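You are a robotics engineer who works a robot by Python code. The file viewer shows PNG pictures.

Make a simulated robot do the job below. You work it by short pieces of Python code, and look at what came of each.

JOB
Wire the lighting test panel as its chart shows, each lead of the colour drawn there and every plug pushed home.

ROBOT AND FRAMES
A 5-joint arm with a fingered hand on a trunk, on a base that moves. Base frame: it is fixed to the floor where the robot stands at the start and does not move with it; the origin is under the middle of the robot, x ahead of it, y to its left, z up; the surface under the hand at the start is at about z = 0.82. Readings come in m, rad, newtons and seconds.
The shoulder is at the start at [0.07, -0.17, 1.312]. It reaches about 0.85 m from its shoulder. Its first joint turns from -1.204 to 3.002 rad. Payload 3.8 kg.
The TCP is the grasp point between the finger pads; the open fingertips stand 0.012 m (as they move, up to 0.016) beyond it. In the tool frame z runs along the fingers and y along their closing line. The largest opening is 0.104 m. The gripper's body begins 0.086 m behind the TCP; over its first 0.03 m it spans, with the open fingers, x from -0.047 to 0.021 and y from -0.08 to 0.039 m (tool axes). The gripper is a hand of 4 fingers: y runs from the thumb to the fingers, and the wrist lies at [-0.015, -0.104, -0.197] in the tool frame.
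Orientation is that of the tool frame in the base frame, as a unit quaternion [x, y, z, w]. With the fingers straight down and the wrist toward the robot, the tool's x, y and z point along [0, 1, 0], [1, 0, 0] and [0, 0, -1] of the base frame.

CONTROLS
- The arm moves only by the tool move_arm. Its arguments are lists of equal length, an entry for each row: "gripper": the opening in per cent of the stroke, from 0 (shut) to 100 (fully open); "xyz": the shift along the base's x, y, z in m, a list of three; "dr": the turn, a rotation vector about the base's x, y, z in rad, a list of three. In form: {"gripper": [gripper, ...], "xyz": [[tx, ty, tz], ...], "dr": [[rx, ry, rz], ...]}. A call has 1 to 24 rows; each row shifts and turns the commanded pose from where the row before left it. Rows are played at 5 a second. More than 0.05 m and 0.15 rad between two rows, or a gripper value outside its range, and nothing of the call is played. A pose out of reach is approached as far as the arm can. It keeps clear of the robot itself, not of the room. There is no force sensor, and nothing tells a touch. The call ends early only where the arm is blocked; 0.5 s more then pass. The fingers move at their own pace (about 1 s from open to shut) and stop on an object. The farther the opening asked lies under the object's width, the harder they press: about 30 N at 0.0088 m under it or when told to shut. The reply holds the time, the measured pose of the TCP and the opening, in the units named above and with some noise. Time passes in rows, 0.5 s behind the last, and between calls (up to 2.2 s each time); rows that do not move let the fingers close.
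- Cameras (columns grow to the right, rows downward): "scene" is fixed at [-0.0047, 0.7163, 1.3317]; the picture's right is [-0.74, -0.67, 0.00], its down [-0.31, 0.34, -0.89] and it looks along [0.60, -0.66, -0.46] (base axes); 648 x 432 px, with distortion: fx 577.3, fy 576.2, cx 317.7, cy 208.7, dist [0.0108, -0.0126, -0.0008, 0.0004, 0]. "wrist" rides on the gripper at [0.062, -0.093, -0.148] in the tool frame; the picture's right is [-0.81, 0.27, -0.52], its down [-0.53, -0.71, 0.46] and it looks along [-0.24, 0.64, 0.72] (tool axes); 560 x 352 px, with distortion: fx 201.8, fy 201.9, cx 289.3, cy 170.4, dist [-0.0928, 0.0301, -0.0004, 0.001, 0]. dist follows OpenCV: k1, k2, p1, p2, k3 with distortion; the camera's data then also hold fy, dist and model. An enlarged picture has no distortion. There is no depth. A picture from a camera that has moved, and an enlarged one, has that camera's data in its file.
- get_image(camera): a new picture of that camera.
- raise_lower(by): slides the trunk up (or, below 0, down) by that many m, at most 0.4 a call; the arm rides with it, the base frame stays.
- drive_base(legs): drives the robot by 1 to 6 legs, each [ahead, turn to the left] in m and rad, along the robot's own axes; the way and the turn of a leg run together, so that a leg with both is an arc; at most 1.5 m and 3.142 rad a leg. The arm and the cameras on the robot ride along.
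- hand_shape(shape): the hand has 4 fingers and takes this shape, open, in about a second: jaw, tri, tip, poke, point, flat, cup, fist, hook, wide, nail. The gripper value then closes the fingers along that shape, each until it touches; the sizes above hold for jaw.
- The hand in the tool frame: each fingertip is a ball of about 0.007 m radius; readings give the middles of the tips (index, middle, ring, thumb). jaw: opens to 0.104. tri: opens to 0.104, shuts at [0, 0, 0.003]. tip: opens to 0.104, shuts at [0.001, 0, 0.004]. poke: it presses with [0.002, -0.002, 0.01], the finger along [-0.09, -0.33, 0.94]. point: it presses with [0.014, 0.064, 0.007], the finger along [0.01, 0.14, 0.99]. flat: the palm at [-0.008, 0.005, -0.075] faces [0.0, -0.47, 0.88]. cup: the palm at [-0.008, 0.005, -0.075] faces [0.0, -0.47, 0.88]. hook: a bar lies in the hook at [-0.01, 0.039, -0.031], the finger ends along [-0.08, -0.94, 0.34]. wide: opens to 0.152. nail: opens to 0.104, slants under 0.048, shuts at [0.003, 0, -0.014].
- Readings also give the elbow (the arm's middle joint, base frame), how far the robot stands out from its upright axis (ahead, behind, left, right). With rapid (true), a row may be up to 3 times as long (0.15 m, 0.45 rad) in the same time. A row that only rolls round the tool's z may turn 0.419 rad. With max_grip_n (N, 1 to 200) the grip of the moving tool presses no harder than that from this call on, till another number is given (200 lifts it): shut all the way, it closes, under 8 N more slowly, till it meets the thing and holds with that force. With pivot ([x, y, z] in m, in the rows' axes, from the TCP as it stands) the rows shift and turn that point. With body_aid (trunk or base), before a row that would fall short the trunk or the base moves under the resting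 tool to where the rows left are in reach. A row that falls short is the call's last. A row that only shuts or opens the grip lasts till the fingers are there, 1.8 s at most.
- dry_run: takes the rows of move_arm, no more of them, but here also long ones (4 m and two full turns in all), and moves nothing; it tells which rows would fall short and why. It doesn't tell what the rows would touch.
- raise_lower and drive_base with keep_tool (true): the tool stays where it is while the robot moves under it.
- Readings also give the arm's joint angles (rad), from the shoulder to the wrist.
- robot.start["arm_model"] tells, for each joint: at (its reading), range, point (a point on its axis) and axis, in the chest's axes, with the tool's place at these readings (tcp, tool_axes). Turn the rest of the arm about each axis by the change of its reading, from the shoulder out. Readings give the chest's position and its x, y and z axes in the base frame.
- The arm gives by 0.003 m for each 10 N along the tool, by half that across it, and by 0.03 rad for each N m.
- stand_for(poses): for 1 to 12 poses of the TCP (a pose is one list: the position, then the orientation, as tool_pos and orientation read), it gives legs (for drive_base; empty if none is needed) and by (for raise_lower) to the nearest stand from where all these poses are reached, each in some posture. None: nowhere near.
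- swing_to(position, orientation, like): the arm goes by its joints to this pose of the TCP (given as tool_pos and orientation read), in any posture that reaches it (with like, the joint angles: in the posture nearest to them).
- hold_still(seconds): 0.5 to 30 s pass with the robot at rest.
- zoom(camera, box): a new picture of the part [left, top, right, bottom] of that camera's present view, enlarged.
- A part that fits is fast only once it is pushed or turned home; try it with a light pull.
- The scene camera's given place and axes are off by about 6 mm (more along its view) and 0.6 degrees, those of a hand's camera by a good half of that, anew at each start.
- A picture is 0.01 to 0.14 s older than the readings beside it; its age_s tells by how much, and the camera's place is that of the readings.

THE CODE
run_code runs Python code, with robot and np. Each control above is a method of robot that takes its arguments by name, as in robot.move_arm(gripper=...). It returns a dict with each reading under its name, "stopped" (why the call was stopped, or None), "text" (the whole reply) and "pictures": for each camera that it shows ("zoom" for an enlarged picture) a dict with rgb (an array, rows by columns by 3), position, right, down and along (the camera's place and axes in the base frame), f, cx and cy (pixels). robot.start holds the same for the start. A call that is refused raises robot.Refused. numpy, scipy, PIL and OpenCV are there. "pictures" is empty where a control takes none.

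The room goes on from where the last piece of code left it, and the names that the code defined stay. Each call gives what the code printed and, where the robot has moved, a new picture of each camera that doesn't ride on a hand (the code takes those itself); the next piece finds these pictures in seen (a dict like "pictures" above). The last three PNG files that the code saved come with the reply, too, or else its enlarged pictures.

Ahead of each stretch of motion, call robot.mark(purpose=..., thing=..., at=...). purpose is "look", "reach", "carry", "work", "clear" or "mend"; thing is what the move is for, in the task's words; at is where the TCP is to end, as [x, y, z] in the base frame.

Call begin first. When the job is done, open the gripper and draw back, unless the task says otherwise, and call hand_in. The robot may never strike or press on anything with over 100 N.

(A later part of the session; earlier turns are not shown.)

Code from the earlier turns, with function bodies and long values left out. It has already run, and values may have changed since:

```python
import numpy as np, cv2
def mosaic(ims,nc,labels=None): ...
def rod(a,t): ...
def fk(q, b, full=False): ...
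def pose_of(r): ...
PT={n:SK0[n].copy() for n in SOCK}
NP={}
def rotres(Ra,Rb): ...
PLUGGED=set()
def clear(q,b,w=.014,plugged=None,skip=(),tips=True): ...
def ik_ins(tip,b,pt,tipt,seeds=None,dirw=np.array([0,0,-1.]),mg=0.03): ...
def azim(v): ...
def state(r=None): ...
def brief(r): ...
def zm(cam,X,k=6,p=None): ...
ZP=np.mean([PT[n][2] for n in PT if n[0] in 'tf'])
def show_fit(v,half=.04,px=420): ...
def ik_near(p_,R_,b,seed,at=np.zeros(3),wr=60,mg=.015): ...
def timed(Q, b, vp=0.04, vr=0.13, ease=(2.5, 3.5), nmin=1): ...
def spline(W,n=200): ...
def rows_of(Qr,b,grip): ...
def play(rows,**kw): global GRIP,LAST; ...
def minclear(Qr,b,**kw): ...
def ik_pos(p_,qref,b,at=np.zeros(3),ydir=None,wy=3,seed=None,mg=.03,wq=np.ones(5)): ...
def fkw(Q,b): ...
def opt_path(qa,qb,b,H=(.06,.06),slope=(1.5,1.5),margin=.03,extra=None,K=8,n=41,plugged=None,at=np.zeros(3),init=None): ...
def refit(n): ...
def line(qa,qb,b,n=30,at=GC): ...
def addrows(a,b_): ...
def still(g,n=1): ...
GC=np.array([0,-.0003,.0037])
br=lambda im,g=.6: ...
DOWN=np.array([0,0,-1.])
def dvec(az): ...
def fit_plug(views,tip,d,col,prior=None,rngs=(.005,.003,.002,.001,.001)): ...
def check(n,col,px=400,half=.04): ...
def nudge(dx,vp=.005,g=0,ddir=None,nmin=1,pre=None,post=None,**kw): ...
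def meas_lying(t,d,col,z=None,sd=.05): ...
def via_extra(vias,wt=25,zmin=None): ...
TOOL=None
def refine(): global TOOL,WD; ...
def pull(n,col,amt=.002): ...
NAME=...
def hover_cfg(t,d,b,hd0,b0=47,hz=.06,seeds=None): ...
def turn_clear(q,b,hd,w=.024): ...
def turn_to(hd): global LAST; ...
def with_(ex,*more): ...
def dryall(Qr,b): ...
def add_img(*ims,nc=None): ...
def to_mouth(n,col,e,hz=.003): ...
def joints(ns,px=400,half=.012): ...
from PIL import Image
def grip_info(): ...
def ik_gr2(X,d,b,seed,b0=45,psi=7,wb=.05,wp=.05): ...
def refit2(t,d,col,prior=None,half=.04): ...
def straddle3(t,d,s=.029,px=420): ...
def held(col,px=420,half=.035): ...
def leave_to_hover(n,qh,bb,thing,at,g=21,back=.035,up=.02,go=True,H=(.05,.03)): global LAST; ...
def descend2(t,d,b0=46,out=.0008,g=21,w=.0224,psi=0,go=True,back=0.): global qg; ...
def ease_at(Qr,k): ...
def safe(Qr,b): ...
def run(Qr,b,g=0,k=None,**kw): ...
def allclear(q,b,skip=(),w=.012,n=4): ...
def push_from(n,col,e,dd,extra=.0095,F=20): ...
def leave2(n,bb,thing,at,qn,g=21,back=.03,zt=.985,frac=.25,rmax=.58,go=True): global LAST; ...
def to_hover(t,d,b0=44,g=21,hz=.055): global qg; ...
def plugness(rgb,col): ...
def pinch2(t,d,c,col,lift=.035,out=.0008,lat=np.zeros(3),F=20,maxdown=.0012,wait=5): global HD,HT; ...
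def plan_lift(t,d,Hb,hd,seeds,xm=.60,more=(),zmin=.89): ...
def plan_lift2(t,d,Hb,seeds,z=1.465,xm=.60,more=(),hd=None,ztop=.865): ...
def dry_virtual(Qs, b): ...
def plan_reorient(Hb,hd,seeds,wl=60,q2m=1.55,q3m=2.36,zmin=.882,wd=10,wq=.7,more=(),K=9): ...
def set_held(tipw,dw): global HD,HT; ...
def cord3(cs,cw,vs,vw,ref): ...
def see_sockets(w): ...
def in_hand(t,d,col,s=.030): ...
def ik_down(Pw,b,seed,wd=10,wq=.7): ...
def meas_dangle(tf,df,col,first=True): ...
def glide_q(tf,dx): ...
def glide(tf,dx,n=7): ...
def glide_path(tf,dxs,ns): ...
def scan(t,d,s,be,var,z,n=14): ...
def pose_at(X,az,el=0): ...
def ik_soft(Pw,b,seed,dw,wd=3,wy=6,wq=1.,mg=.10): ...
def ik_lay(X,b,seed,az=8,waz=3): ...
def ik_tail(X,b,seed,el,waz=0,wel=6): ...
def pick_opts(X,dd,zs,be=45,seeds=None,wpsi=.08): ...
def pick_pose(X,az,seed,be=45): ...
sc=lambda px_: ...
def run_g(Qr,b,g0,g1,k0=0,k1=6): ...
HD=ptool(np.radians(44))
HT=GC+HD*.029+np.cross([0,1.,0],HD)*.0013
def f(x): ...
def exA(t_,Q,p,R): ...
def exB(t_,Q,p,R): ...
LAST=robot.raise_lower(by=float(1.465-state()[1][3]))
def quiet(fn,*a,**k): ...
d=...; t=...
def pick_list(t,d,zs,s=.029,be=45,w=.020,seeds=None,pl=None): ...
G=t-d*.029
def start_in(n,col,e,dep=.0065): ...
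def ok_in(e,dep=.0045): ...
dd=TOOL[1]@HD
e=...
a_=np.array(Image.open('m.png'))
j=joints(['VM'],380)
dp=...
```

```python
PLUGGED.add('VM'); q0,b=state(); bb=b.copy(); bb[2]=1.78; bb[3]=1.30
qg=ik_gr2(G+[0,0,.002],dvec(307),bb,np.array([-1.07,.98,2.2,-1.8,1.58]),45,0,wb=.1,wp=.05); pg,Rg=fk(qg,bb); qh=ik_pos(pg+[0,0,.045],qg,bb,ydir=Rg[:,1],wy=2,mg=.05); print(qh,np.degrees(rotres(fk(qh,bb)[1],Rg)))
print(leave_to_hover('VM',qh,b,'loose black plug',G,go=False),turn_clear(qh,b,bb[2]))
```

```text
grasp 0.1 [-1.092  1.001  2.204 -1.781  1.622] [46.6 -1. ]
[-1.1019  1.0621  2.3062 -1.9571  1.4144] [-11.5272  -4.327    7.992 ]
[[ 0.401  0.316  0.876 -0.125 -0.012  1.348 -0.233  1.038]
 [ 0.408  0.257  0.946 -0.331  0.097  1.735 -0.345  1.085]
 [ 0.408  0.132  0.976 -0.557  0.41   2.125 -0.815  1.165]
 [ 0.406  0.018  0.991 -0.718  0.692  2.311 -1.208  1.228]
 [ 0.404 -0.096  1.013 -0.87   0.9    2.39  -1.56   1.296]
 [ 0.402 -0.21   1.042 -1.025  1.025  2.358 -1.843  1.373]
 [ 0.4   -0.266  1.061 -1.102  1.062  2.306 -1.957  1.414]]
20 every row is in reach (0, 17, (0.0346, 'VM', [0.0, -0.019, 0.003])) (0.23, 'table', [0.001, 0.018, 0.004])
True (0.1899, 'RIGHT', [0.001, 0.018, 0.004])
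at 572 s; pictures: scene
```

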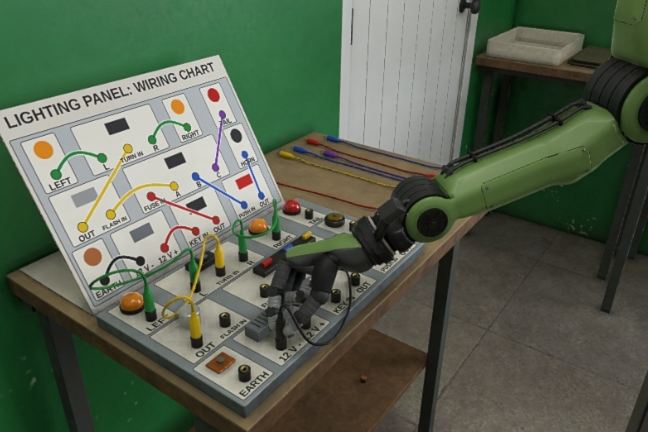

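```python
print(quiet(leave_to_hover,'VM',qh,b,'loose black plug',G)); brief(LAST)
vv=zm('scene',t-d*.026,6); t2,d2,info=fit_plug([vv],t,d,'k',lambda t,d:np.array([((t-d*.014)[2]-.8463)/.0002,(d[2]+.02)/.06]),rngs=(.004,.003,.002,.001,.001)); print(t2,azim(d2),np.degrees(np.arcsin(d2[2])),info,(t2-t)*1000)
Image.fromarray(mosaic([show_fit(vv,.05,420),br(zm('scene',np.array([.42,.23,.86]),3)['rgb'],.7),joints(['VM'],380)],3)).save('m.png')
```

```text
True
t 577.6 stop None p [ 0.3987 -0.2654  1.0642] w 0.0214 q [-1.105  1.063  2.313 -1.962  1.412] b [0.0001 0.     0.9141 1.4654] model err [0.3 0.5 1.3] [1.8 1.3 1.8]
[0.4868 0.1143 0.8454] -38.55355409670434 -3.510903736199712 [(97, 0.13, [-0.0, 0.0])] [ 2.2644  3.3779 -0.5249]
at 578 s; pictures: scene, m.png
```

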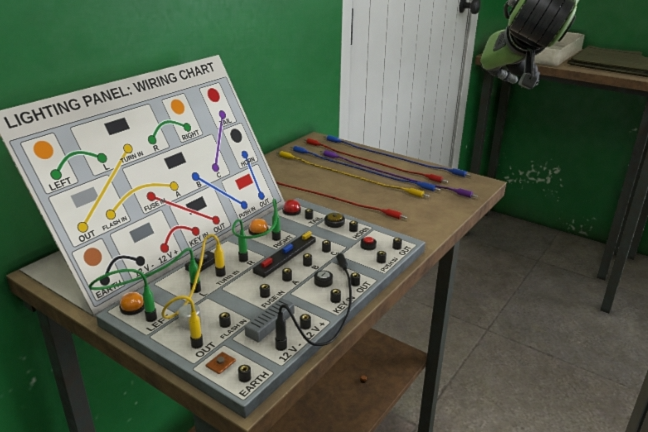

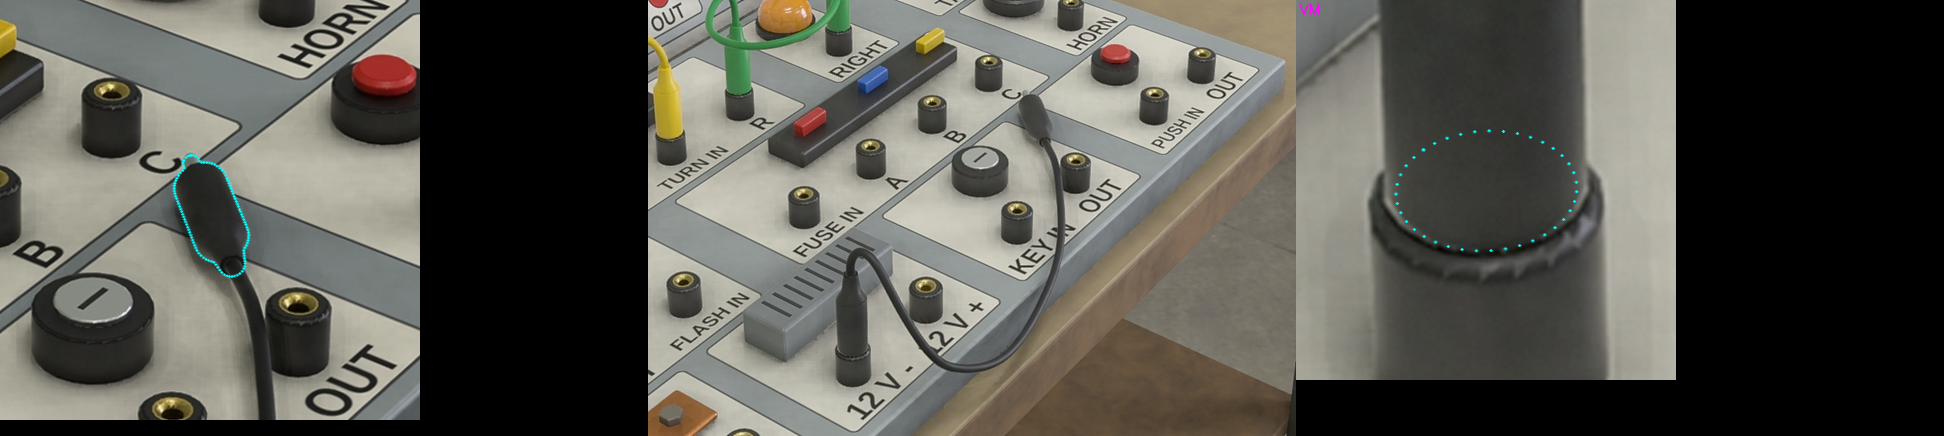

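```python
t,d=t2,d2; G=t-d*.029; q0,b=state()
for az in (316,312):
    dd=dvec(az)*np.cos(.05)+[0,0,-.05]; print(az); res=pick_list(G+dd*.029,dd,(1.28,1.25,1.22),seeds={'pos':[np.r_[-1.05,1.1,2.3,-1.8,1.55,1.7,0,.8]]},be=44)
    for c_,x,bb in res: print('    ',dryall(timed(spline([q0,x[:5]]),b,.02,.1),b)[:80])
```

```text
316
pos 1.280: 0.8 [-1.1   1.16  2.31 -1.71  1.5   1.66] psi -6 be 45 [(-0.0006, 'panel'), (0.0045, 'key'), (0.0059, 'key2')]
pos 1.250: 0.2 [-1.1   1.24  2.4  -1.82  1.54  1.61] psi -2 be 44 [(0.0002, 'panel'), (0.0055, 'key'), (0.0069, 'key2')]
pos 1.220: 0.6 [-0.98  1.21  2.46 -1.96  1.36  1.57] psi -3 be 40 [(-0.0001, 'panel'), (0.0034, 'key'), (0.0046, 'key2')]
     every row is in reach
     every row is in reach
     every row is in reach
312
pos 1.280: 0.2 [-1.1   1.11  2.29 -1.77  1.57  1.7 ] psi -3 be 44 [(0.0002, 'panel'), (0.0062, 'key'), (0.0079, 'key2')]
pos 1.250: 0.0 [-1.08  1.19  2.38 -1.88  1.58  1.64] psi -0 be 44 [(0.0009, 'panel'), (0.0073, 'key'), (0.0087, 'key2')]
pos 1.220: 0.1 [-0.84  1.14  2.46 -1.96  1.26  1.5 ] psi -2 be 45 [(0.0003, 'panel'), (0.0067, 'key'), (0.0083, 'key2')]
     every row is in reach
     every row is in reach
     every row is in reach
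at 578 s; pictures: scene
```

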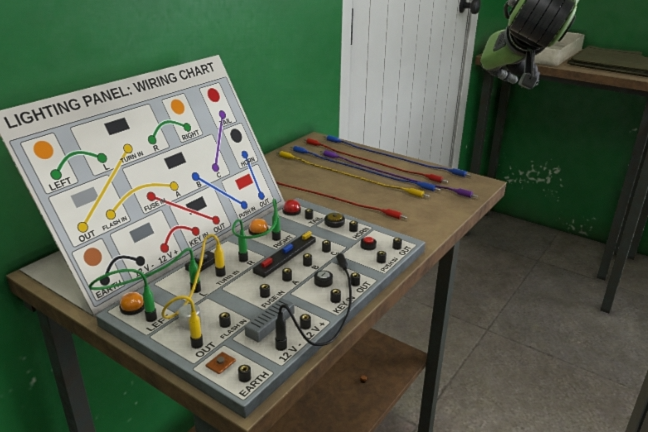

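```python
bb=b.copy(); bb[2]=1.635; bb[3]=1.25; dh=dvec(313)*np.cos(.05)+[0,0,-.05]
qg=ik_gr2(G+[0,0,.002],dh,bb,np.array([-1.08,1.19,2.38,-1.88,1.58]),44,0,wb=.1,wp=.05); pg,Rg=fk(qg,bb); qh=ik_pos(pg+[0,0,.036],qg,bb,ydir=Rg[:,1],wy=2,mg=.05); print(qh,np.degrees(rotres(fk(qh,bb)[1],Rg)),clear(qh,bb,.022),fk(qh,bb,True)[2].round(2))
turn_to(bb[2]); q0,b=state()
if run(timed(spline([q0,qh]),b,.03,.1,(1.5,1.5)),b,21):
    LAST=robot.raise_lower(by=float(bb[3]-state()[1][3])); brief(LAST)
    t2,d2=refit2(t,d,'k',None,.045); print(t2,azim(d2),np.degrees(np.arcsin(d2[2])))
```

```text
grasp 0.01 [-1.1    1.213  2.391 -1.856  1.594] [44.6 -0.2]
[-1.0798  1.2495  2.4633 -1.9571  1.1452] [-20.2624  -2.9007  15.8898] (0.0257, 'key', [0.003, 0.025, -0.011]) [[0.1  0.08 1.25]
 [0.16 0.08 1.25]
 [0.49 0.02 1.17]
 [0.29 0.16 1.03]
 [0.34 0.16 1.  ]]
t 580.1 stop None p [0.4741 0.066  1.0631] w 0.0214 q [-1.105  1.061  2.314 -1.962  1.41 ] b [ 0.0006 -0.0014  1.6427  1.4652] model err [-0.1  1.1  0.6] [ 0.7 -2.3 -2. ]
in reach with offset [0, 0, 0] 7
t 581.6 stop None p [0.4629 0.1363 1.1028] w 0.0214 q [-1.087  1.257  2.464 -1.955  1.152] b [ 0.0005 -0.0011  1.642   1.4652] model err [-0.5 -0.2  0.4] [-3.   3.4 -0.9]
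t 584.6 stop None p [0.4627 0.1355 0.8877] w 0.0214 q [-1.089  1.257  2.463 -1.951  1.154] b [-0.0001 -0.0015  1.642   1.2527] model err [-0.  -0.3 -1.4] [-1.7  0.5 -0.3]
refine ['KOUT', 'PIN', 'KIN', 'VP'] cost 0.7 tool-reading mm [0.8 0.8 0.9]
moved mm [ 2.  -0.5 -0.5] grip pt [ 1.5 -1.  -0.8] [ 0.7958 -0.6036 -0.0488] [(51, 0.23, [0.0, -0.0]), (64, 0.05, [-0.0, -0.0])]
[0.4888 0.1138 0.845 ] -37.18189602377223 -2.798357899892354
at 585 s; pictures: scene, m.png
```

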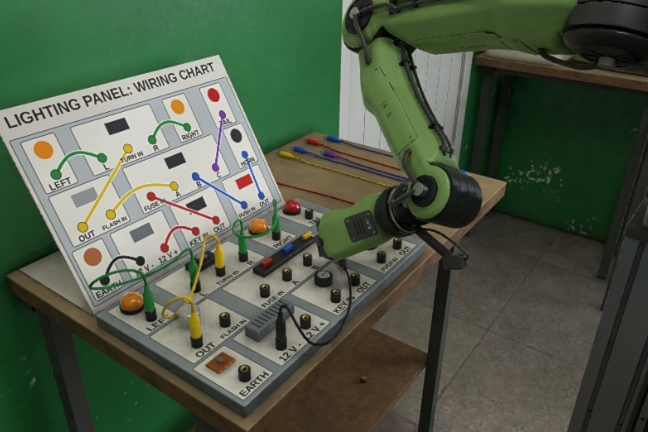

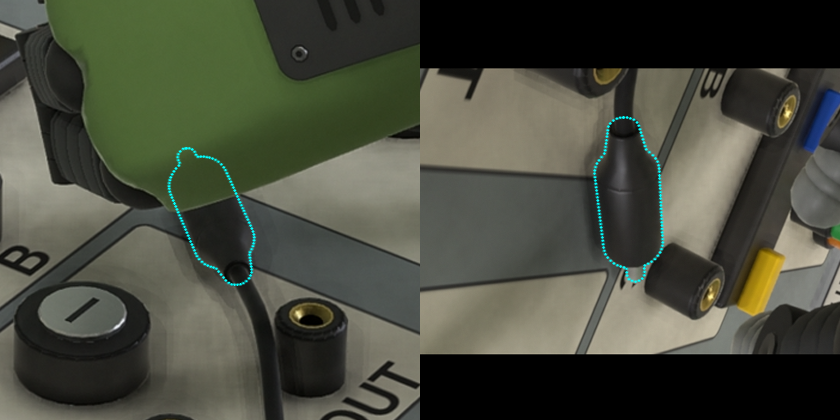

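```python
t=t2+[-.0005,0,.0003]; d=d2; GS=.030; G=t-d*GS; dh=dvec(314)*np.cos(.05)+[0,0,-.05]; th=G+dh*GS
c=descend2(th,dh,44,out=.0008,g=21,psi=0); c=straddle3(t,d,GS); p,R=TOOL; ft=np.array(LAST['fingertips']); print('tips z',(ft[[0,3]]@R.T+p)[:,2],'axis z',G[2])
```

```text
grasp 0.25 [-1.122  1.223  2.381 -1.825  1.61 ] [45.  -0.7]
every row is in reach [(0.0203, 'key'), (0.0117, 'key'), (0.0073, 'key'), (0.0059, 'key')]
t 586.7 stop None p [0.4614 0.1338 0.8509] w 0.0219 q [-1.121  1.222  2.386 -1.834  1.613] b [-0.0006  0.0005  1.642   1.2526] model err [ 0.2 -1.2 -0.4] [ 0.4 -1.3 -1. ]
refine ['KOUT', 'PIN'] cost 0.5 tool-reading mm [0.5 0.2 0.2]
plug - GC: along 0.9 y 0.7 out 1.6 dir in tool [-0.706  0.008  0.708] w 0.0219 [[0.0006, 0.0193, 0.0039], [-0.0012, -0.0189, 0.0032]]
refine ['PIN'] cost 0.3 tool-reading mm [ 0.7  0.1 -0. ]
plug - GC: along 0.7 y 0.6 out 1.4 dir in tool [-0.698  0.16   0.698] w 0.0219 [[0.0006, 0.0193, 0.0039], [-0.0012, -0.0189, 0.0032]]
tips z [0.8474 0.8495] axis z 0.8467304267493033
at 587 s; pictures: scene, m.png
```

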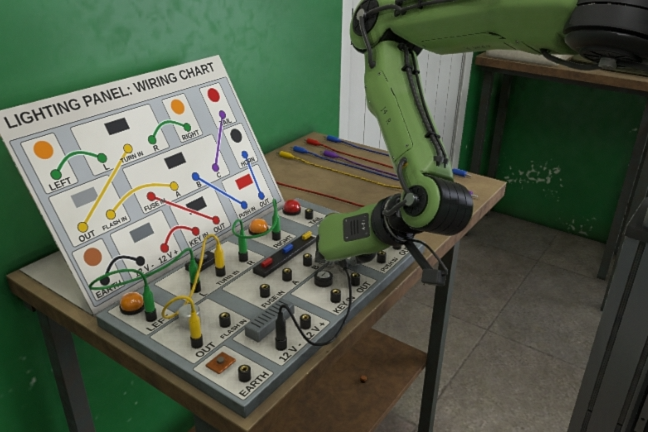

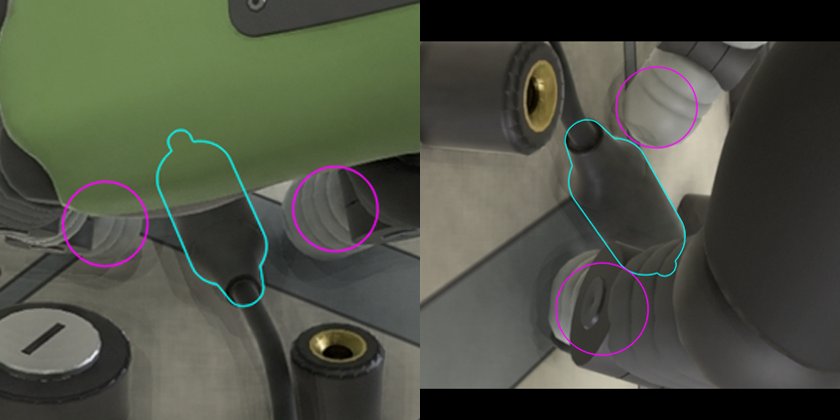

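```python
q0,b=state(); p0,R0_=fk(q0,b); q1=ik_near(p0+[0,0,-.001]+R0_[:,1]*.0004,R0_,b,q0); zb=LAST['tool_pos'][2]
robot.mark(purpose='carry',thing='second black plug to socket EARTH',at=[.394,.392,.9])
play(addrows(rows_of(np.array([q0,q1]),b,21),still(0,6)),max_grip_n=20); grip_info(); print('rose',LAST['tool_pos'][2]-zb)
p,R=pose_of(LAST); hd=R.T@d; hd[1]*=.4; HD=hd/np.linalg.norm(hd); HT=R.T@(t-d*GS-p)+HD*GS; ft=np.array(LAST['fingertips']); m=(ft[0]+ft[3])/2; HT[1]+=(m-(HT-HD*GS))[1]
if np.linalg.norm(ft[0]-ft[3])>.0212:
    LAST=robot.raise_lower(by=.05); brief(LAST); grip_info(); V=held('k')
```

```text
t 588.6 stop None p [0.4634 0.137  0.8514] w 0.0034 q [-1.117  1.227  2.384 -1.838  1.614] b [-0.0004  0.0008  1.642   1.2524] model err [ 0.3 -0.8 -0.9] [0.8 0.1 0.1]
t 588.6 w 0.0034 [ 0.  13.7  5. ] [-0.2 -7.5  1.4] gap 21.5 dOUT 2.8
rose 0.000500000000000056
t 589.8 stop None p [0.4626 0.135  0.8973] w 0.0032 q [-1.121  1.223  2.384 -1.831  1.613] b [0.0011 0.0004 1.642  1.2993] model err [-0.7 -0.4 -0.3] [-1.2  1.6 -0.8]
t 589.8 w 0.0032 [ 0.3 12.6  5.1] [  0.5 -11.    2.4] gap 23.8 dOUT 1.9
refine ['KOUT', 'B', 'PIN', 'KIN', 'A', 'POUT', 'HORN'] cost 23.8 tool-reading mm [ 1.1 -1.2 -0.1]
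held [-0.0222  0.0037  0.0265] [-0.7344  0.0746  0.6746] beta 47.4 out 1.5 s 32.2 y 0.5 [(40, 0.13, [-0.1, -0.2]), (11, 0.16, [-0.0, -0.0])]
   out_GC 1.8
at 590 s; pictures: scene, m.png
```

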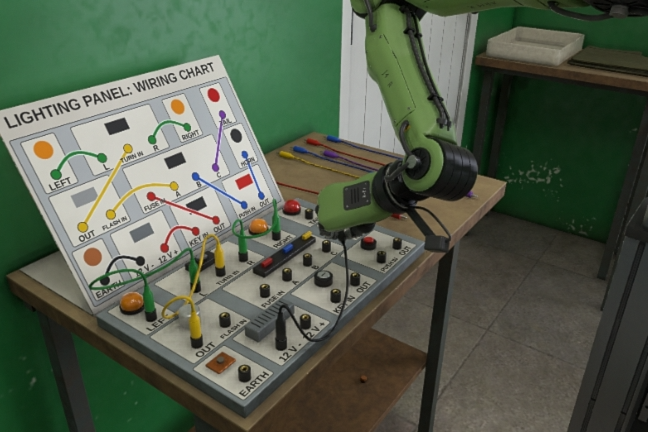

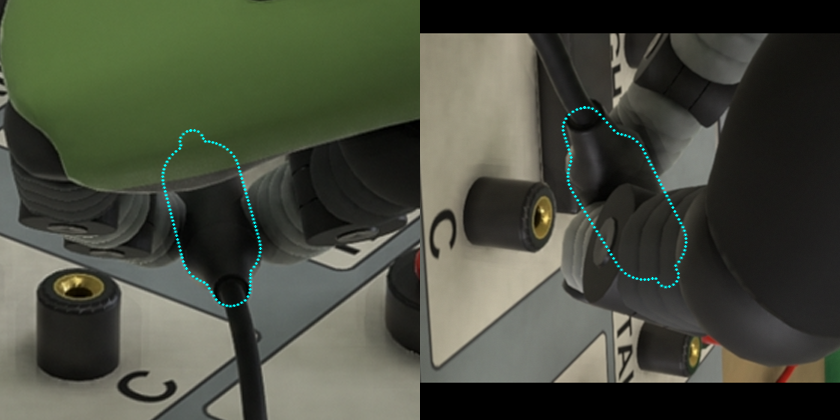

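```python
q0,b=state()
for z in (1.34,1.37,1.40,1.43):
    bb=b.copy(); bb[3]=z; o_=[]
    for dbe in (0,6):
        h=rod([0,1.,0],-np.radians(dbe))@HD; o=ik_ins(PT['EARTH']-[0,0,.0134],bb,h,GC+h*.031,[np.array([-.6,.9,1.4,.2,1.9])],mg=.05); o_.append((round(o.cost,1),o.x.round(2).tolist(),round(azim(fk(o.x,bb)[1][:,2])),[c[:2] for c in allclear(o.x,bb,['EARTH'],n=2)]))
    print(z,o_)
bb=b.copy(); bb[3]=1.385
q1=ik_ins(PT['EARTH']+[0,0,.030],bb,HD,HT,[np.array([-.6,.9,1.4,.2,1.9])],mg=.05).x
Q=opt_path(q0,q1,bb,H=(0,.04),slope=(1,1),margin=.035,K=9,extra=with_(via_extra([(.35,np.array([.415,.235,.985])),(.62,np.array([.388,.325,.985]))],60),lambda t,Q,p,R:np.r_[np.maximum(0,-1.11-Q[:,0])*60,np.maximum(0,Q[:,2]-2.38)*60]))
Qr=timed(Q,bb,[.03,.03,.03,.02],.14,(2,3.5)); pp,Rr,_=fkw(Qr,bb); tl=pp+Rr@(HT-HD*.052)
print(np.c_[tl,np.linalg.norm(tl-PT['VM']-[0,0,.04],axis=1),Qr,Rr@HD,np.degrees(np.arctan2(Rr[:,1,1],Rr[:,0,1]))].round(2)[::2],len(Qr),minclear(Qr,bb)); ok=safe(Qr,b) is not None
```

```text
1.34 [(np.float64(0.0), [-0.72, 1.08, 1.58, 0.17, 2.09], 153, [(0.0061, 'FOUT'), (0.0157, 'VM')]), (np.float64(0.0), [-0.68, 1.02, 1.5, 0.3, 2.11], 152, [(0.0053, 'FOUT'), (0.013, 'VM')])]
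1.37 [(np.float64(0.0), [-0.65, 0.94, 1.56, 0.06, 2.04], 144, [(0.0122, 'VM'), (0.0141, 'FOUT')]), (np.float64(0.0), [-0.62, 0.89, 1.47, 0.22, 2.05], 145, [(0.0088, 'VM'), (0.0101, 'FOUT')])]
1.4 [(np.float64(0.0), [-0.58, 0.81, 1.5, 0.01, 1.97], 139, [(0.0109, 'VM'), (0.0178, 'FOUT')]), (np.float64(0.0), [-0.56, 0.78, 1.4, 0.19, 1.99], 139, [(0.0067, 'VM'), (0.0146, 'FOUT')])]
1.43 [(np.float64(0.0), [-0.52, 0.71, 1.4, 0.02, 1.9], 135, [(0.0107, 'VM'), (0.0203, 'FOUT')]), (np.float64(0.0), [-0.49, 0.68, 1.3, 0.19, 1.92], 135, [(0.0058, 'VM'), (0.0169, 'batt')])]
[[ 0.45  0.15  0.98  0.2  -1.12  1.22  2.38 -1.83  1.61  0.74 -0.67 -0.01 43.71]
 [ 0.44  0.17  0.97  0.18 -1.08  1.23  2.38 -1.77  1.63  0.76 -0.65 -0.09 45.05]
 [ 0.42  0.23  0.97  0.13 -1.01  1.25  2.38 -1.63  1.65  0.78 -0.57 -0.26 48.79]
 [ 0.4   0.28  0.98  0.1  -0.96  1.33  2.38 -1.49  1.7   0.8  -0.46 -0.39 54.31]
 [ 0.38  0.32  0.98  0.09 -0.92  1.41  2.35 -1.29  1.77  0.79 -0.32 -0.52 60.52]
 [ 0.37  0.36  0.97  0.09 -0.89  1.41  2.19 -0.93  1.86  0.68 -0.23 -0.7  62.8 ]
 [ 0.38  0.38  0.95  0.08 -0.85  1.34  1.99 -0.56  1.94  0.5  -0.18 -0.85 62.01]
 [ 0.39  0.39  0.94  0.08 -0.8   1.23  1.79 -0.19  2.01  0.27 -0.11 -0.96 60.71]
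 [ 0.39  0.39  0.94  0.08 -0.74  1.12  1.62  0.09  2.07  0.07 -0.03 -1.   59.61]
 [ 0.39  0.39  0.94  0.08 -0.72  1.09  1.57  0.18  2.09  0.   -0.   -1.   59.24]] 19 (18, 19, (0.0305, 'FOUT', [-0.028, 0.025, -0.037]))
in reach with offset [0, 0, 0] 19
at 590 s; pictures: scene
```

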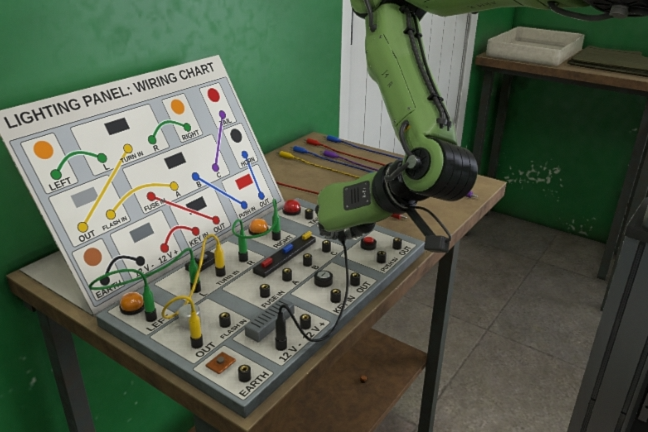

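```python
LAST=robot.raise_lower(by=float(bb[3]-state()[1][3])); brief(LAST); q0,b=state(); 
q1=ik_ins(PT['EARTH']+[0,0,.030],b,HD,HT,[q1],mg=.05).x; f_=np.linspace(0,1,len(Qr))[:,None]; Qr=Qr+(q0-Qr[0])*(1-f_)+(q1-Qr[-1])*f_
if run(Qr,b,0):
    grip_info(); e=check('EARTH','k')
    a_=np.array(Image.open('m.png')); v=zm('scene',np.array([.39,.36,.87]),3); Image.fromarray(mosaic([a_,br(v['rgb'],.65)],2)).save('m.png')
```

```text
t 591.3 stop None p [0.4615 0.1356 0.9834] w 0.0032 q [-1.119  1.22   2.382 -1.829  1.609] b [-0.0006  0.      1.642   1.3863] model err [-0.1  0.7 -0.5] [ 0.4 -0.7 -3. ]
in reach with offset [0, 0, 0] 19
t 595.4 stop None p [0.3983 0.3882 0.9197] w 0.0042 q [-0.71   1.073  1.562  0.183  2.086] b [ 0.0004 -0.0003  1.642   1.3881] model err [-0.5 -0.7 -1.1] [-2.1  0.9  3.1]
t 595.4 w 0.0042 [ 0.3 12.6  5.1] [  0.6 -10.2   2.7] gap 22.9 dOUT 1.6
refine [] cost 0.3 tool-reading mm [-0.3  0.6 -0.2]
held [-0.0205  0.0012  0.024 ] [-0.7397 -0.0173  0.6727] beta 47.7 out 0.8 s 29.0 y 0.5 [(89, 0.11, [-0.3, -0.0]), (52, 0.19, [-0.0, 0.0])]
tip-EARTH [ 0.4 -1.1 33.3] dir [-0.044 -0.077 -0.996] tips [0.0003, 0.0126, 0.0051] [0.0006, -0.0102, 0.0027]
at 596 s; pictures: scene, m.png
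```

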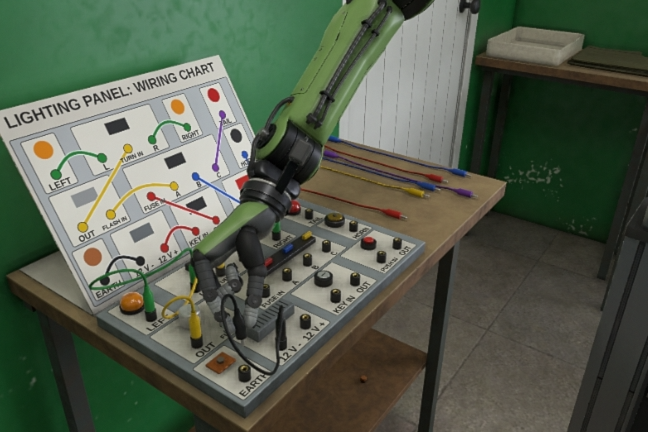

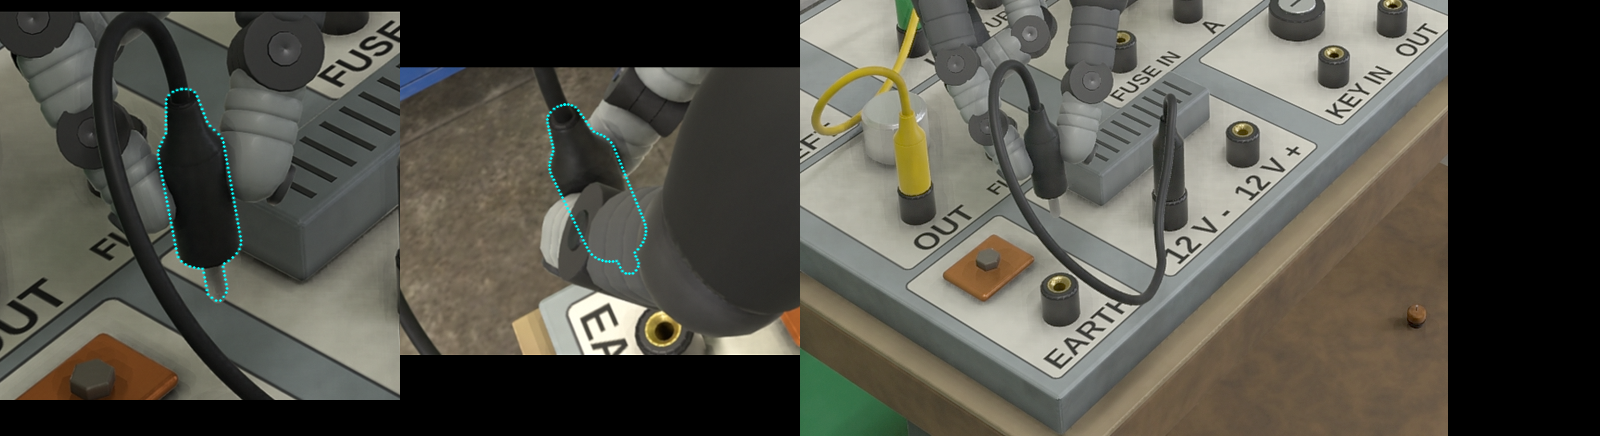

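```python
e=to_mouth('EARTH','k',e,hz=.0025); a_=np.array(Image.open('m.png')); dd=TOOL[1]@HD
if np.hypot(*e[:2])<.0026 and np.hypot(*dd[:2])<.06:
    e=start_in('EARTH','k',e,dep=.005); add_img(a_)
```

```text
t 597.2 stop None p [0.3952 0.3871 0.8888] w 0.0043 q [-0.632  0.915  1.499  0.18   1.918] b [ 0.0004 -0.0012  1.642   1.3865] model err [-0.2  0.1 -1.6] [-1.9 -0.7 -1.5]
refine [] cost 0.2 tool-reading mm [-0.3  0.2  0.5]
held [-0.0207  0.0014  0.0246] [-0.7406 -0.0156  0.6718] beta 47.8 out 1.1 s 29.6 y 0.7 [(97, 0.14, [-0.6, 0.2]), (41, 0.19, [-0.0, -0.1])]
tip-EARTH [-1.   0.2  2.4] dir [-0.001 -0.01  -1.   ] tips [0.0003, 0.0126, 0.0051] [0.0006, -0.0102, 0.0027]
t 598.3 stop None p [0.3973 0.3876 0.8838] w 0.0043 q [-0.618  0.888  1.475  0.19   1.902] b [ 0.0002 -0.0014  1.642   1.3866] model err [ 0.6  2.  -0.2] [0.1 0.6 0.3]
t 598.3 w 0.0043 [ 0.3 12.6  5.1] [  0.6 -10.2   2.7] gap 22.9 dOUT 1.6
refine [] cost 0.8 tool-reading mm [-0.8 -2.  -0.1]
held [-0.021   0.0017  0.0247] [-0.7481 -0.0141  0.6634] beta 48.4 out 1.4 s 29.8 y 0.9 [(83, 0.12, [-1.1, 0.2]), (43, 0.2, [-0.0, -0.1])]
tip-EARTH [ 1.1 -0.7 -3.4] dir [ 0.007 -0.007 -1.   ] tips [0.0003, 0.0126, 0.0051] [0.0006, -0.0102, 0.0027]
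at 598 s; pictures: scene, m.png
```

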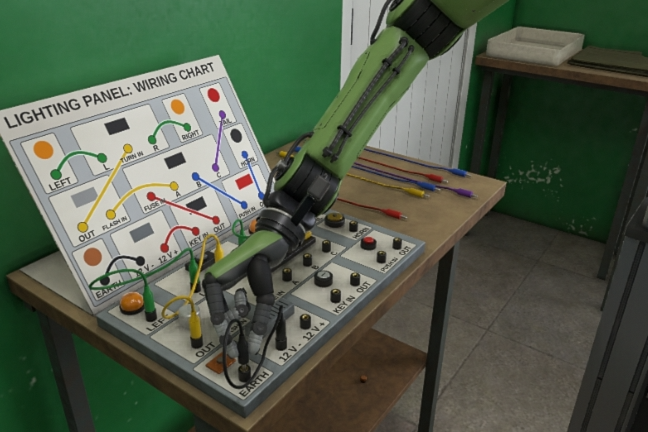

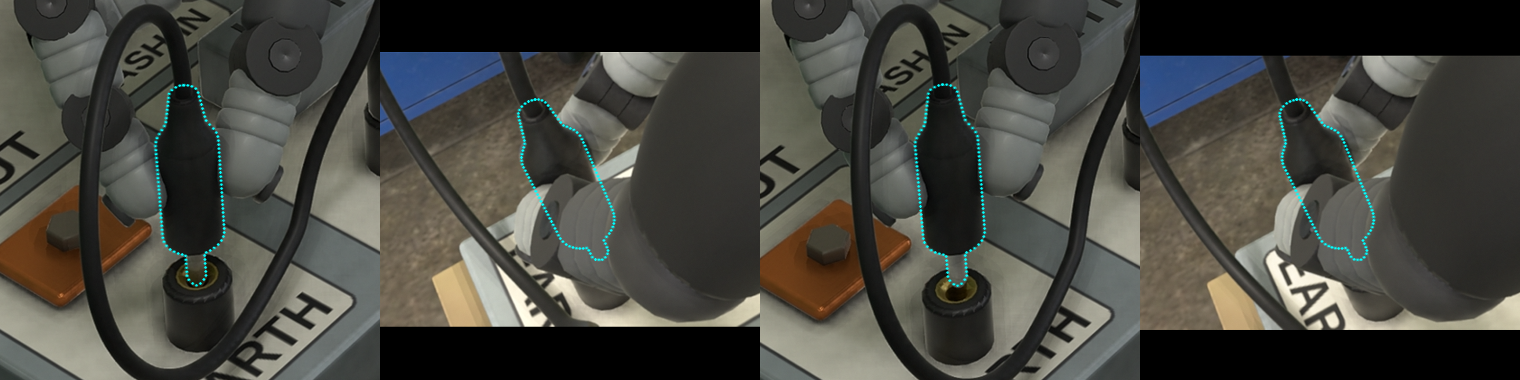

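```python
nudge(np.array([-.0004,.0002,-.0042]),vp=.003); grip_info(); e=check('EARTH','k',380); a_=np.array(Image.open('m.png'))
if ok_in(e,.005):
    dp=push_from('EARTH','k',e,TOOL[1]@HD,extra=.006); add_img(a_); add_img(joints(['EARTH'],380))
```

```text
t 599.4 stop None p [0.3965 0.387  0.8771] w 0.0042 q [-0.609  0.869  1.468  0.183  1.894] b [-0.     -0.0003  1.642   1.3853] model err [ 0.8  0.4 -1.2] [ 0.3 -2.3  1.7]
t 599.4 w 0.0042 [ 1.5 10.5  4.9] [  0. -10.   3.] gap 20.6 dOUT 2.4
refine [] cost 0.8 tool-reading mm [-0.3 -0.2  1.7]
held [-0.0215  0.001   0.0236] [-0.7521 -0.0024  0.659 ] beta 48.8 out 0.1 s 29.7 y 0.9 [(73, 0.14, [-0.7, 0.3]), (44, 0.17, [0.0, -0.1])]
tip-EARTH [ 1.2 -0.9 -8.1] dir [ 0.017 -0.001 -1.   ] tips [0.0015, 0.0105, 0.0049] [0.0, -0.01, 0.003]
t 601.1 stop None p [0.3963 0.3866 0.8704] w 0.0033 q [-0.583  0.833  1.443  0.173  1.874] b [-0.0007 -0.0025  1.6418  1.3858] model err [-0.3 -0.1  0.1] [ 2.1 -1.9  0.4]
EARTH depth mm 15.12 lean [-0.028 -0.032] [(68, 0.23, [-0.0, 0.0])]
hand moved 7.5 of 11.3
t 601.1 w 0.0033 [ 1.3 11.2  4.2] [ 2.9 -9.1  2.7] gap 20.4 dOUT 0.0
at 601 s; pictures: scene, m.png
```

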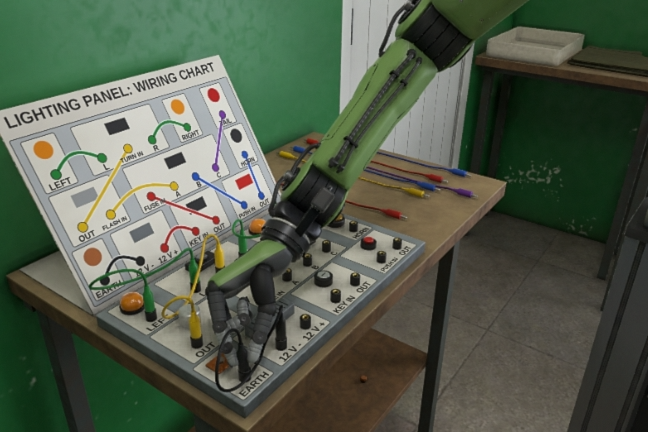

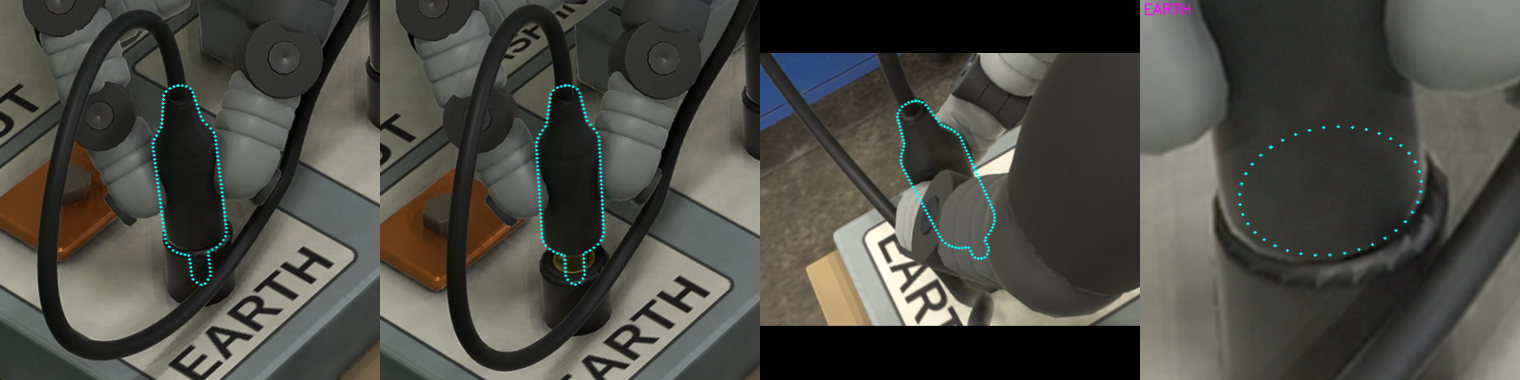

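```python
dp=pull('EARTH','k'); grip_info(); j=joints(['EARTH','VM'],330); PLUGGED.add('EARTH')
v=refit('r1'); t,d=NP['r1']; GS=.030; q0,b=state()
for z in (1.385,1.42):
    b_=b.copy(); b_[3]=z; qg,qh,bb=hover_cfg(t,d,b_,.85,b0=44,hz=.055,seeds=[np.array([.4,.55,.5,-1.85,1.5,.9,.77,0])])
Image.fromarray(mosaic([j,show_fit(v,.05,330)],2)).save('m.png')
```

```text
t 602.9 stop None p [0.3956 0.3868 0.8741] w 0.0032 q [-0.602  0.853  1.464  0.173  1.883] b [ 0.0001 -0.0001  1.6421  1.3867] model err [ 0.7  0.2 -1.5] [-2.   1.1 -0.7]
EARTH depth mm 13.84 lean [0.026 0.032] [(62, 0.14, [0.0, -0.0])]
t 602.9 w 0.0032 [ 0.7 12.3  5.6] [ -0.7 -10.    3.1] gap 22.5 dOUT 2.8
r1 [ 0.4919 -0.0843  0.8261] 187.4 [(120, 0.13, [0.0, 0.0])]
grasp 0.0 [ 0.544  0.528  0.335 -1.856  1.552  0.906] [44. -0.] (0.0137, 'lampT', [0.066, -0.103, -0.16])
hover [ 0.687  0.588  0.166 -1.957  1.394] [ 2.4 10.4 -4. ]
grasp 1.0 [ 0.596  0.529  0.108 -1.609  1.628  0.943] [49.6 -0.2] (0.0262, 'lampT', [0.066, -0.103, -0.16])
hover [ 0.641  0.576  0.139 -1.827  1.481] [-0.5 10.3 -1.4]
at 603 s; pictures: scene, m.png
```

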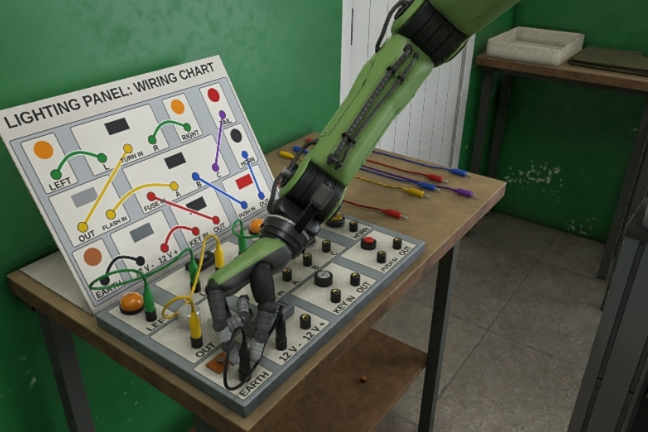

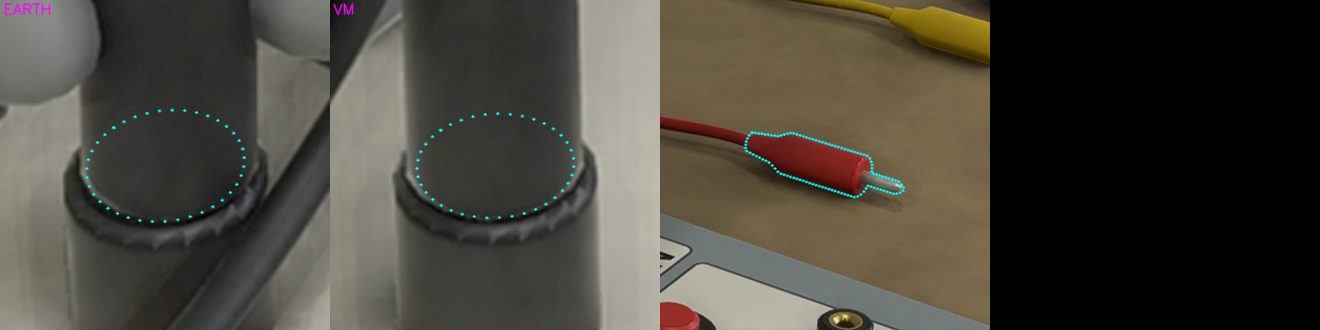

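```python
b_=b.copy(); qg,qh,bb=hover_cfg(t,d,b_,.85,b0=44,hz=.055,seeds=[np.array([.4,.55,.5,-1.85,1.5,.9,.77,0])])
ok=leave2('EARTH',bb,'near plug of the first red lead',t-d*GS,qh)
print(ok); j=joints(['EARTH','VM'],330)
if ok and to_hover(t,d,44,hz=.05):
    refine(); t,d=meas_lying(t,d,'r',z=ZP); add_img(j)
else: Image.fromarray(j).save('m.png')
```

```text
grasp 0.0 [ 0.555  0.532  0.301 -1.834  1.552  0.914] [44. -0.] (0.0137, 'lampT', [0.066, -0.103, -0.16])
hover [ 0.675  0.589  0.175 -1.957  1.398] [ 1.9 10.2 -3.5]
[[ 0.398  0.385  0.879 -0.614  0.874  1.466  0.185  1.886]
 [ 0.414  0.372  0.935 -0.749  1.168  1.448  0.464  1.92 ]
 [ 0.413  0.373  0.985 -0.749  1.285  1.362  0.769  1.92 ]]
8 (0, 5, (0.0182, 'EARTH', [0.001, 0.018, 0.004])) (0.0814, 'VM', [0.0, -0.019, 0.003]) 0.0
in reach with offset [0, 0, 0] 8
t 604.2 stop None p [0.3956 0.3865 0.8742] w 0.0235 q [-0.602  0.853  1.463  0.173  1.883] b [-0.0001 -0.0005  1.642   1.3867] model err [ 0.4  0.5 -1.2] [-1.4  1.6 -0. ]
in reach with offset [0, 0, 0] 8
t 606.2 stop None p [0.414  0.371  0.9838] w 0.023 q [-0.75   1.279  1.356  0.773  1.909] b [-0.0001  0.0005  1.642   1.3871] model err [ 0.  -0.8  0.3] [ 1.3  2.2 -1.5]
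t 608.7 stop None p [0.5564 0.0041 0.9847] w 0.023 q [-0.745  1.272  1.353  0.777  1.909] b [0.0002 0.0009 0.9167 1.387 ] model err [-0.  -0.4  1.2] [-0.6  3.9  1.6]
True
grasp [ 0.559  0.535  0.285 -1.825  1.549  0.766  0.   ]
[[ 0.556  0.004  0.983 -0.745  1.272  1.353  0.777  1.909]
 [ 0.631 -0.021  0.942 -0.69   1.238  1.339  0.411  1.69 ]
 [ 0.707 -0.071  0.902 -0.523  1.09   1.354 -0.197  1.386]
 [ 0.743 -0.133  0.885 -0.227  0.923  1.249 -0.808  1.125]
 [ 0.722 -0.178  0.883  0.119  0.821  0.952 -1.279  0.968]
 [ 0.654 -0.203  0.895  0.416  0.795  0.536 -1.592  0.954]
 [ 0.559 -0.176  0.917  0.624  0.76   0.171 -1.875  1.164]
 [ 0.524 -0.08   0.881  0.65   0.584  0.207 -1.957  1.411]]
29 (26, 29, (0.0279, 'chart', [0.066, -0.103, -0.16]))
in reach with offset [0, 0, 0] 31
t 612.6 stop None p [ 0.741  -0.1578  0.8825] w 0.023 q [-0.042  0.857  1.107 -1.056  1.018] b [ 0.002  -0.0007  0.9174  1.3884] model err [-1.   1.2  0.7] [ 0.7  0.5 -0.6]
t 616.1 stop None p [ 0.5245 -0.0796  0.8794] w 0.023 q [ 0.646  0.578  0.209 -1.95   1.415] b [0.0001 0.0002 0.9174 1.3892] model err [ 1.6 -0.5  0.1] [ 0.1 -2.1 -0.5]
refine [] cost 0.3 tool-reading mm [-1.2  0.  -0.2]
lying [ 0.4917 -0.0845  0.8261] az -171.0 el -0.7 moved [-0.2 -0.2  0. ] [(121, 0.17, [-0.0, 0.0]), (76, 0.06, [0.3, 0.1])]
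at 616 s; pictures: scene, m.png
```

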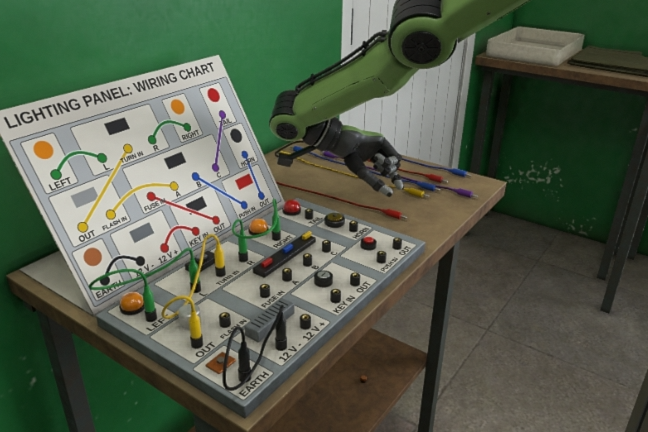

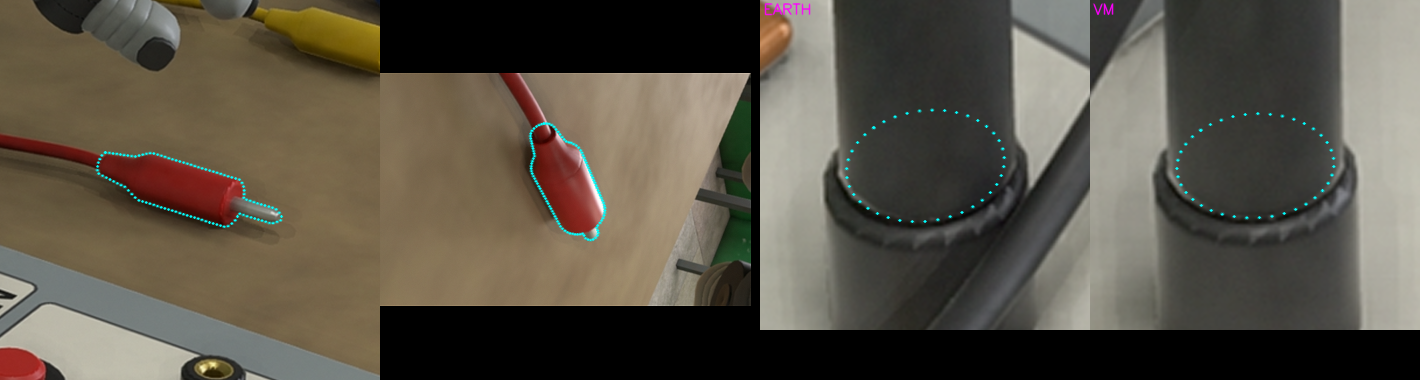

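```python
c=descend2(t,d,44,out=.0012,g=21,psi=0); p,R=TOOL; ft=np.array(LAST['fingertips']); print('tips z',(ft[[0,3]]@R.T+p)[:,2],'axis z',(t-d*GS)[2])
```

```text
grasp 0.0 [ 0.52   0.528  0.361 -1.849  1.546] [43.5  0. ]
every row is in reach [(0.0205, 'lampT'), (0.0153, 'lampT'), (0.0123, 'lampT'), (0.0115, 'lampT')]
t 617.8 stop None p [ 0.5248 -0.0809  0.8301] w 0.023 q [ 0.52   0.532  0.368 -1.866  1.539] b [-0.0007 -0.0004  0.9174  1.3858] model err [ 0.6 -0.1 -1. ] [-0.5 -0.7  1.3]
refine [] cost 0.3 tool-reading mm [-0.3  0.2  1.1]
plug - GC: along 0.3 y -1.1 out 2.2 dir in tool [-0.681  0.002  0.732] w 0.023 [[-0.0008, 0.0183, 0.0034], [-0.0003, -0.0192, 0.0027]]
tips z [0.8295 0.8295] axis z 0.8264686429693089
at 618 s; pictures: scene, m.png
```

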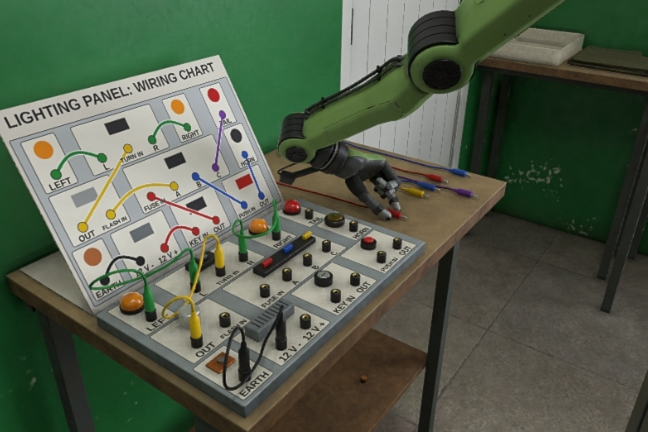

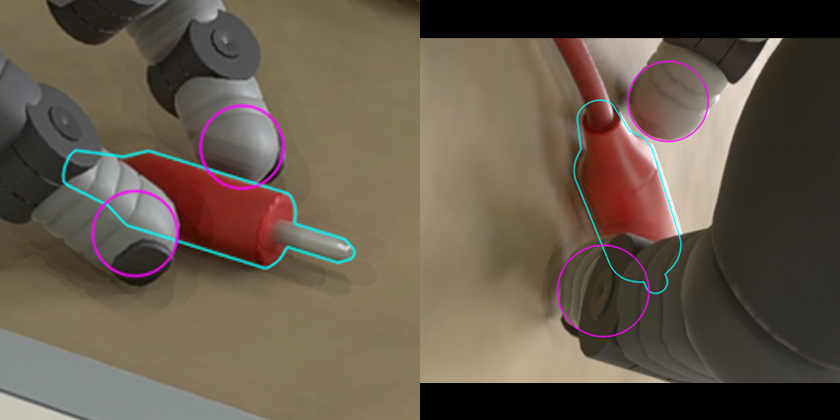

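```python
robot.mark(purpose='carry',thing='first red lead, lifted clear of the table',at=[.6,-.11,1.2])
V=pinch2(t,d,c,'r',lift=.03,out=.0014,lat=np.array([.006,0,0]),F=20,wait=6)
```

```text
t 619.7 stop None p [ 0.5248 -0.0808  0.832 ] w 0.0046 q [ 0.522  0.531  0.358 -1.855  1.545] b [ 0.0008 -0.0006  0.9173  1.3888] model err [-0.6  0.8 -0. ] [-1.5  0.1  0. ]
t 619.7 w 0.0046 [ 0.7 11.5  4.6] [ 0.  -9.3  3.1] gap 20.9 dOUT 1.6
t 620.9 stop None p [ 0.5304 -0.0809  0.8591] w 0.0044 q [ 0.571  0.559  0.33  -1.934  1.531] b [0.0006 0.0002 0.9175 1.3894] model err [-0.6 -1.1 -0.8] [-0.9 -0.4  1.9]
t 620.9 w 0.0044 [ 0.7 11.5  4.6] [  0.1 -10.2   2.9] gap 21.8 dOUT 1.7
refine [] cost 0.3 tool-reading mm [ 0.3  0.7 -0.3]
held [-0.0188  0.0014  0.0265] [-0.6799  0.0131  0.7332] beta 42.8 out 1.4 s 29.8 y 0.4 [(50, 0.12, [-0.4, 0.8]), (46, 0.2, [0.2, -0.0])]
   out_GC 1.7
at 621 s; pictures: scene, m.png
```

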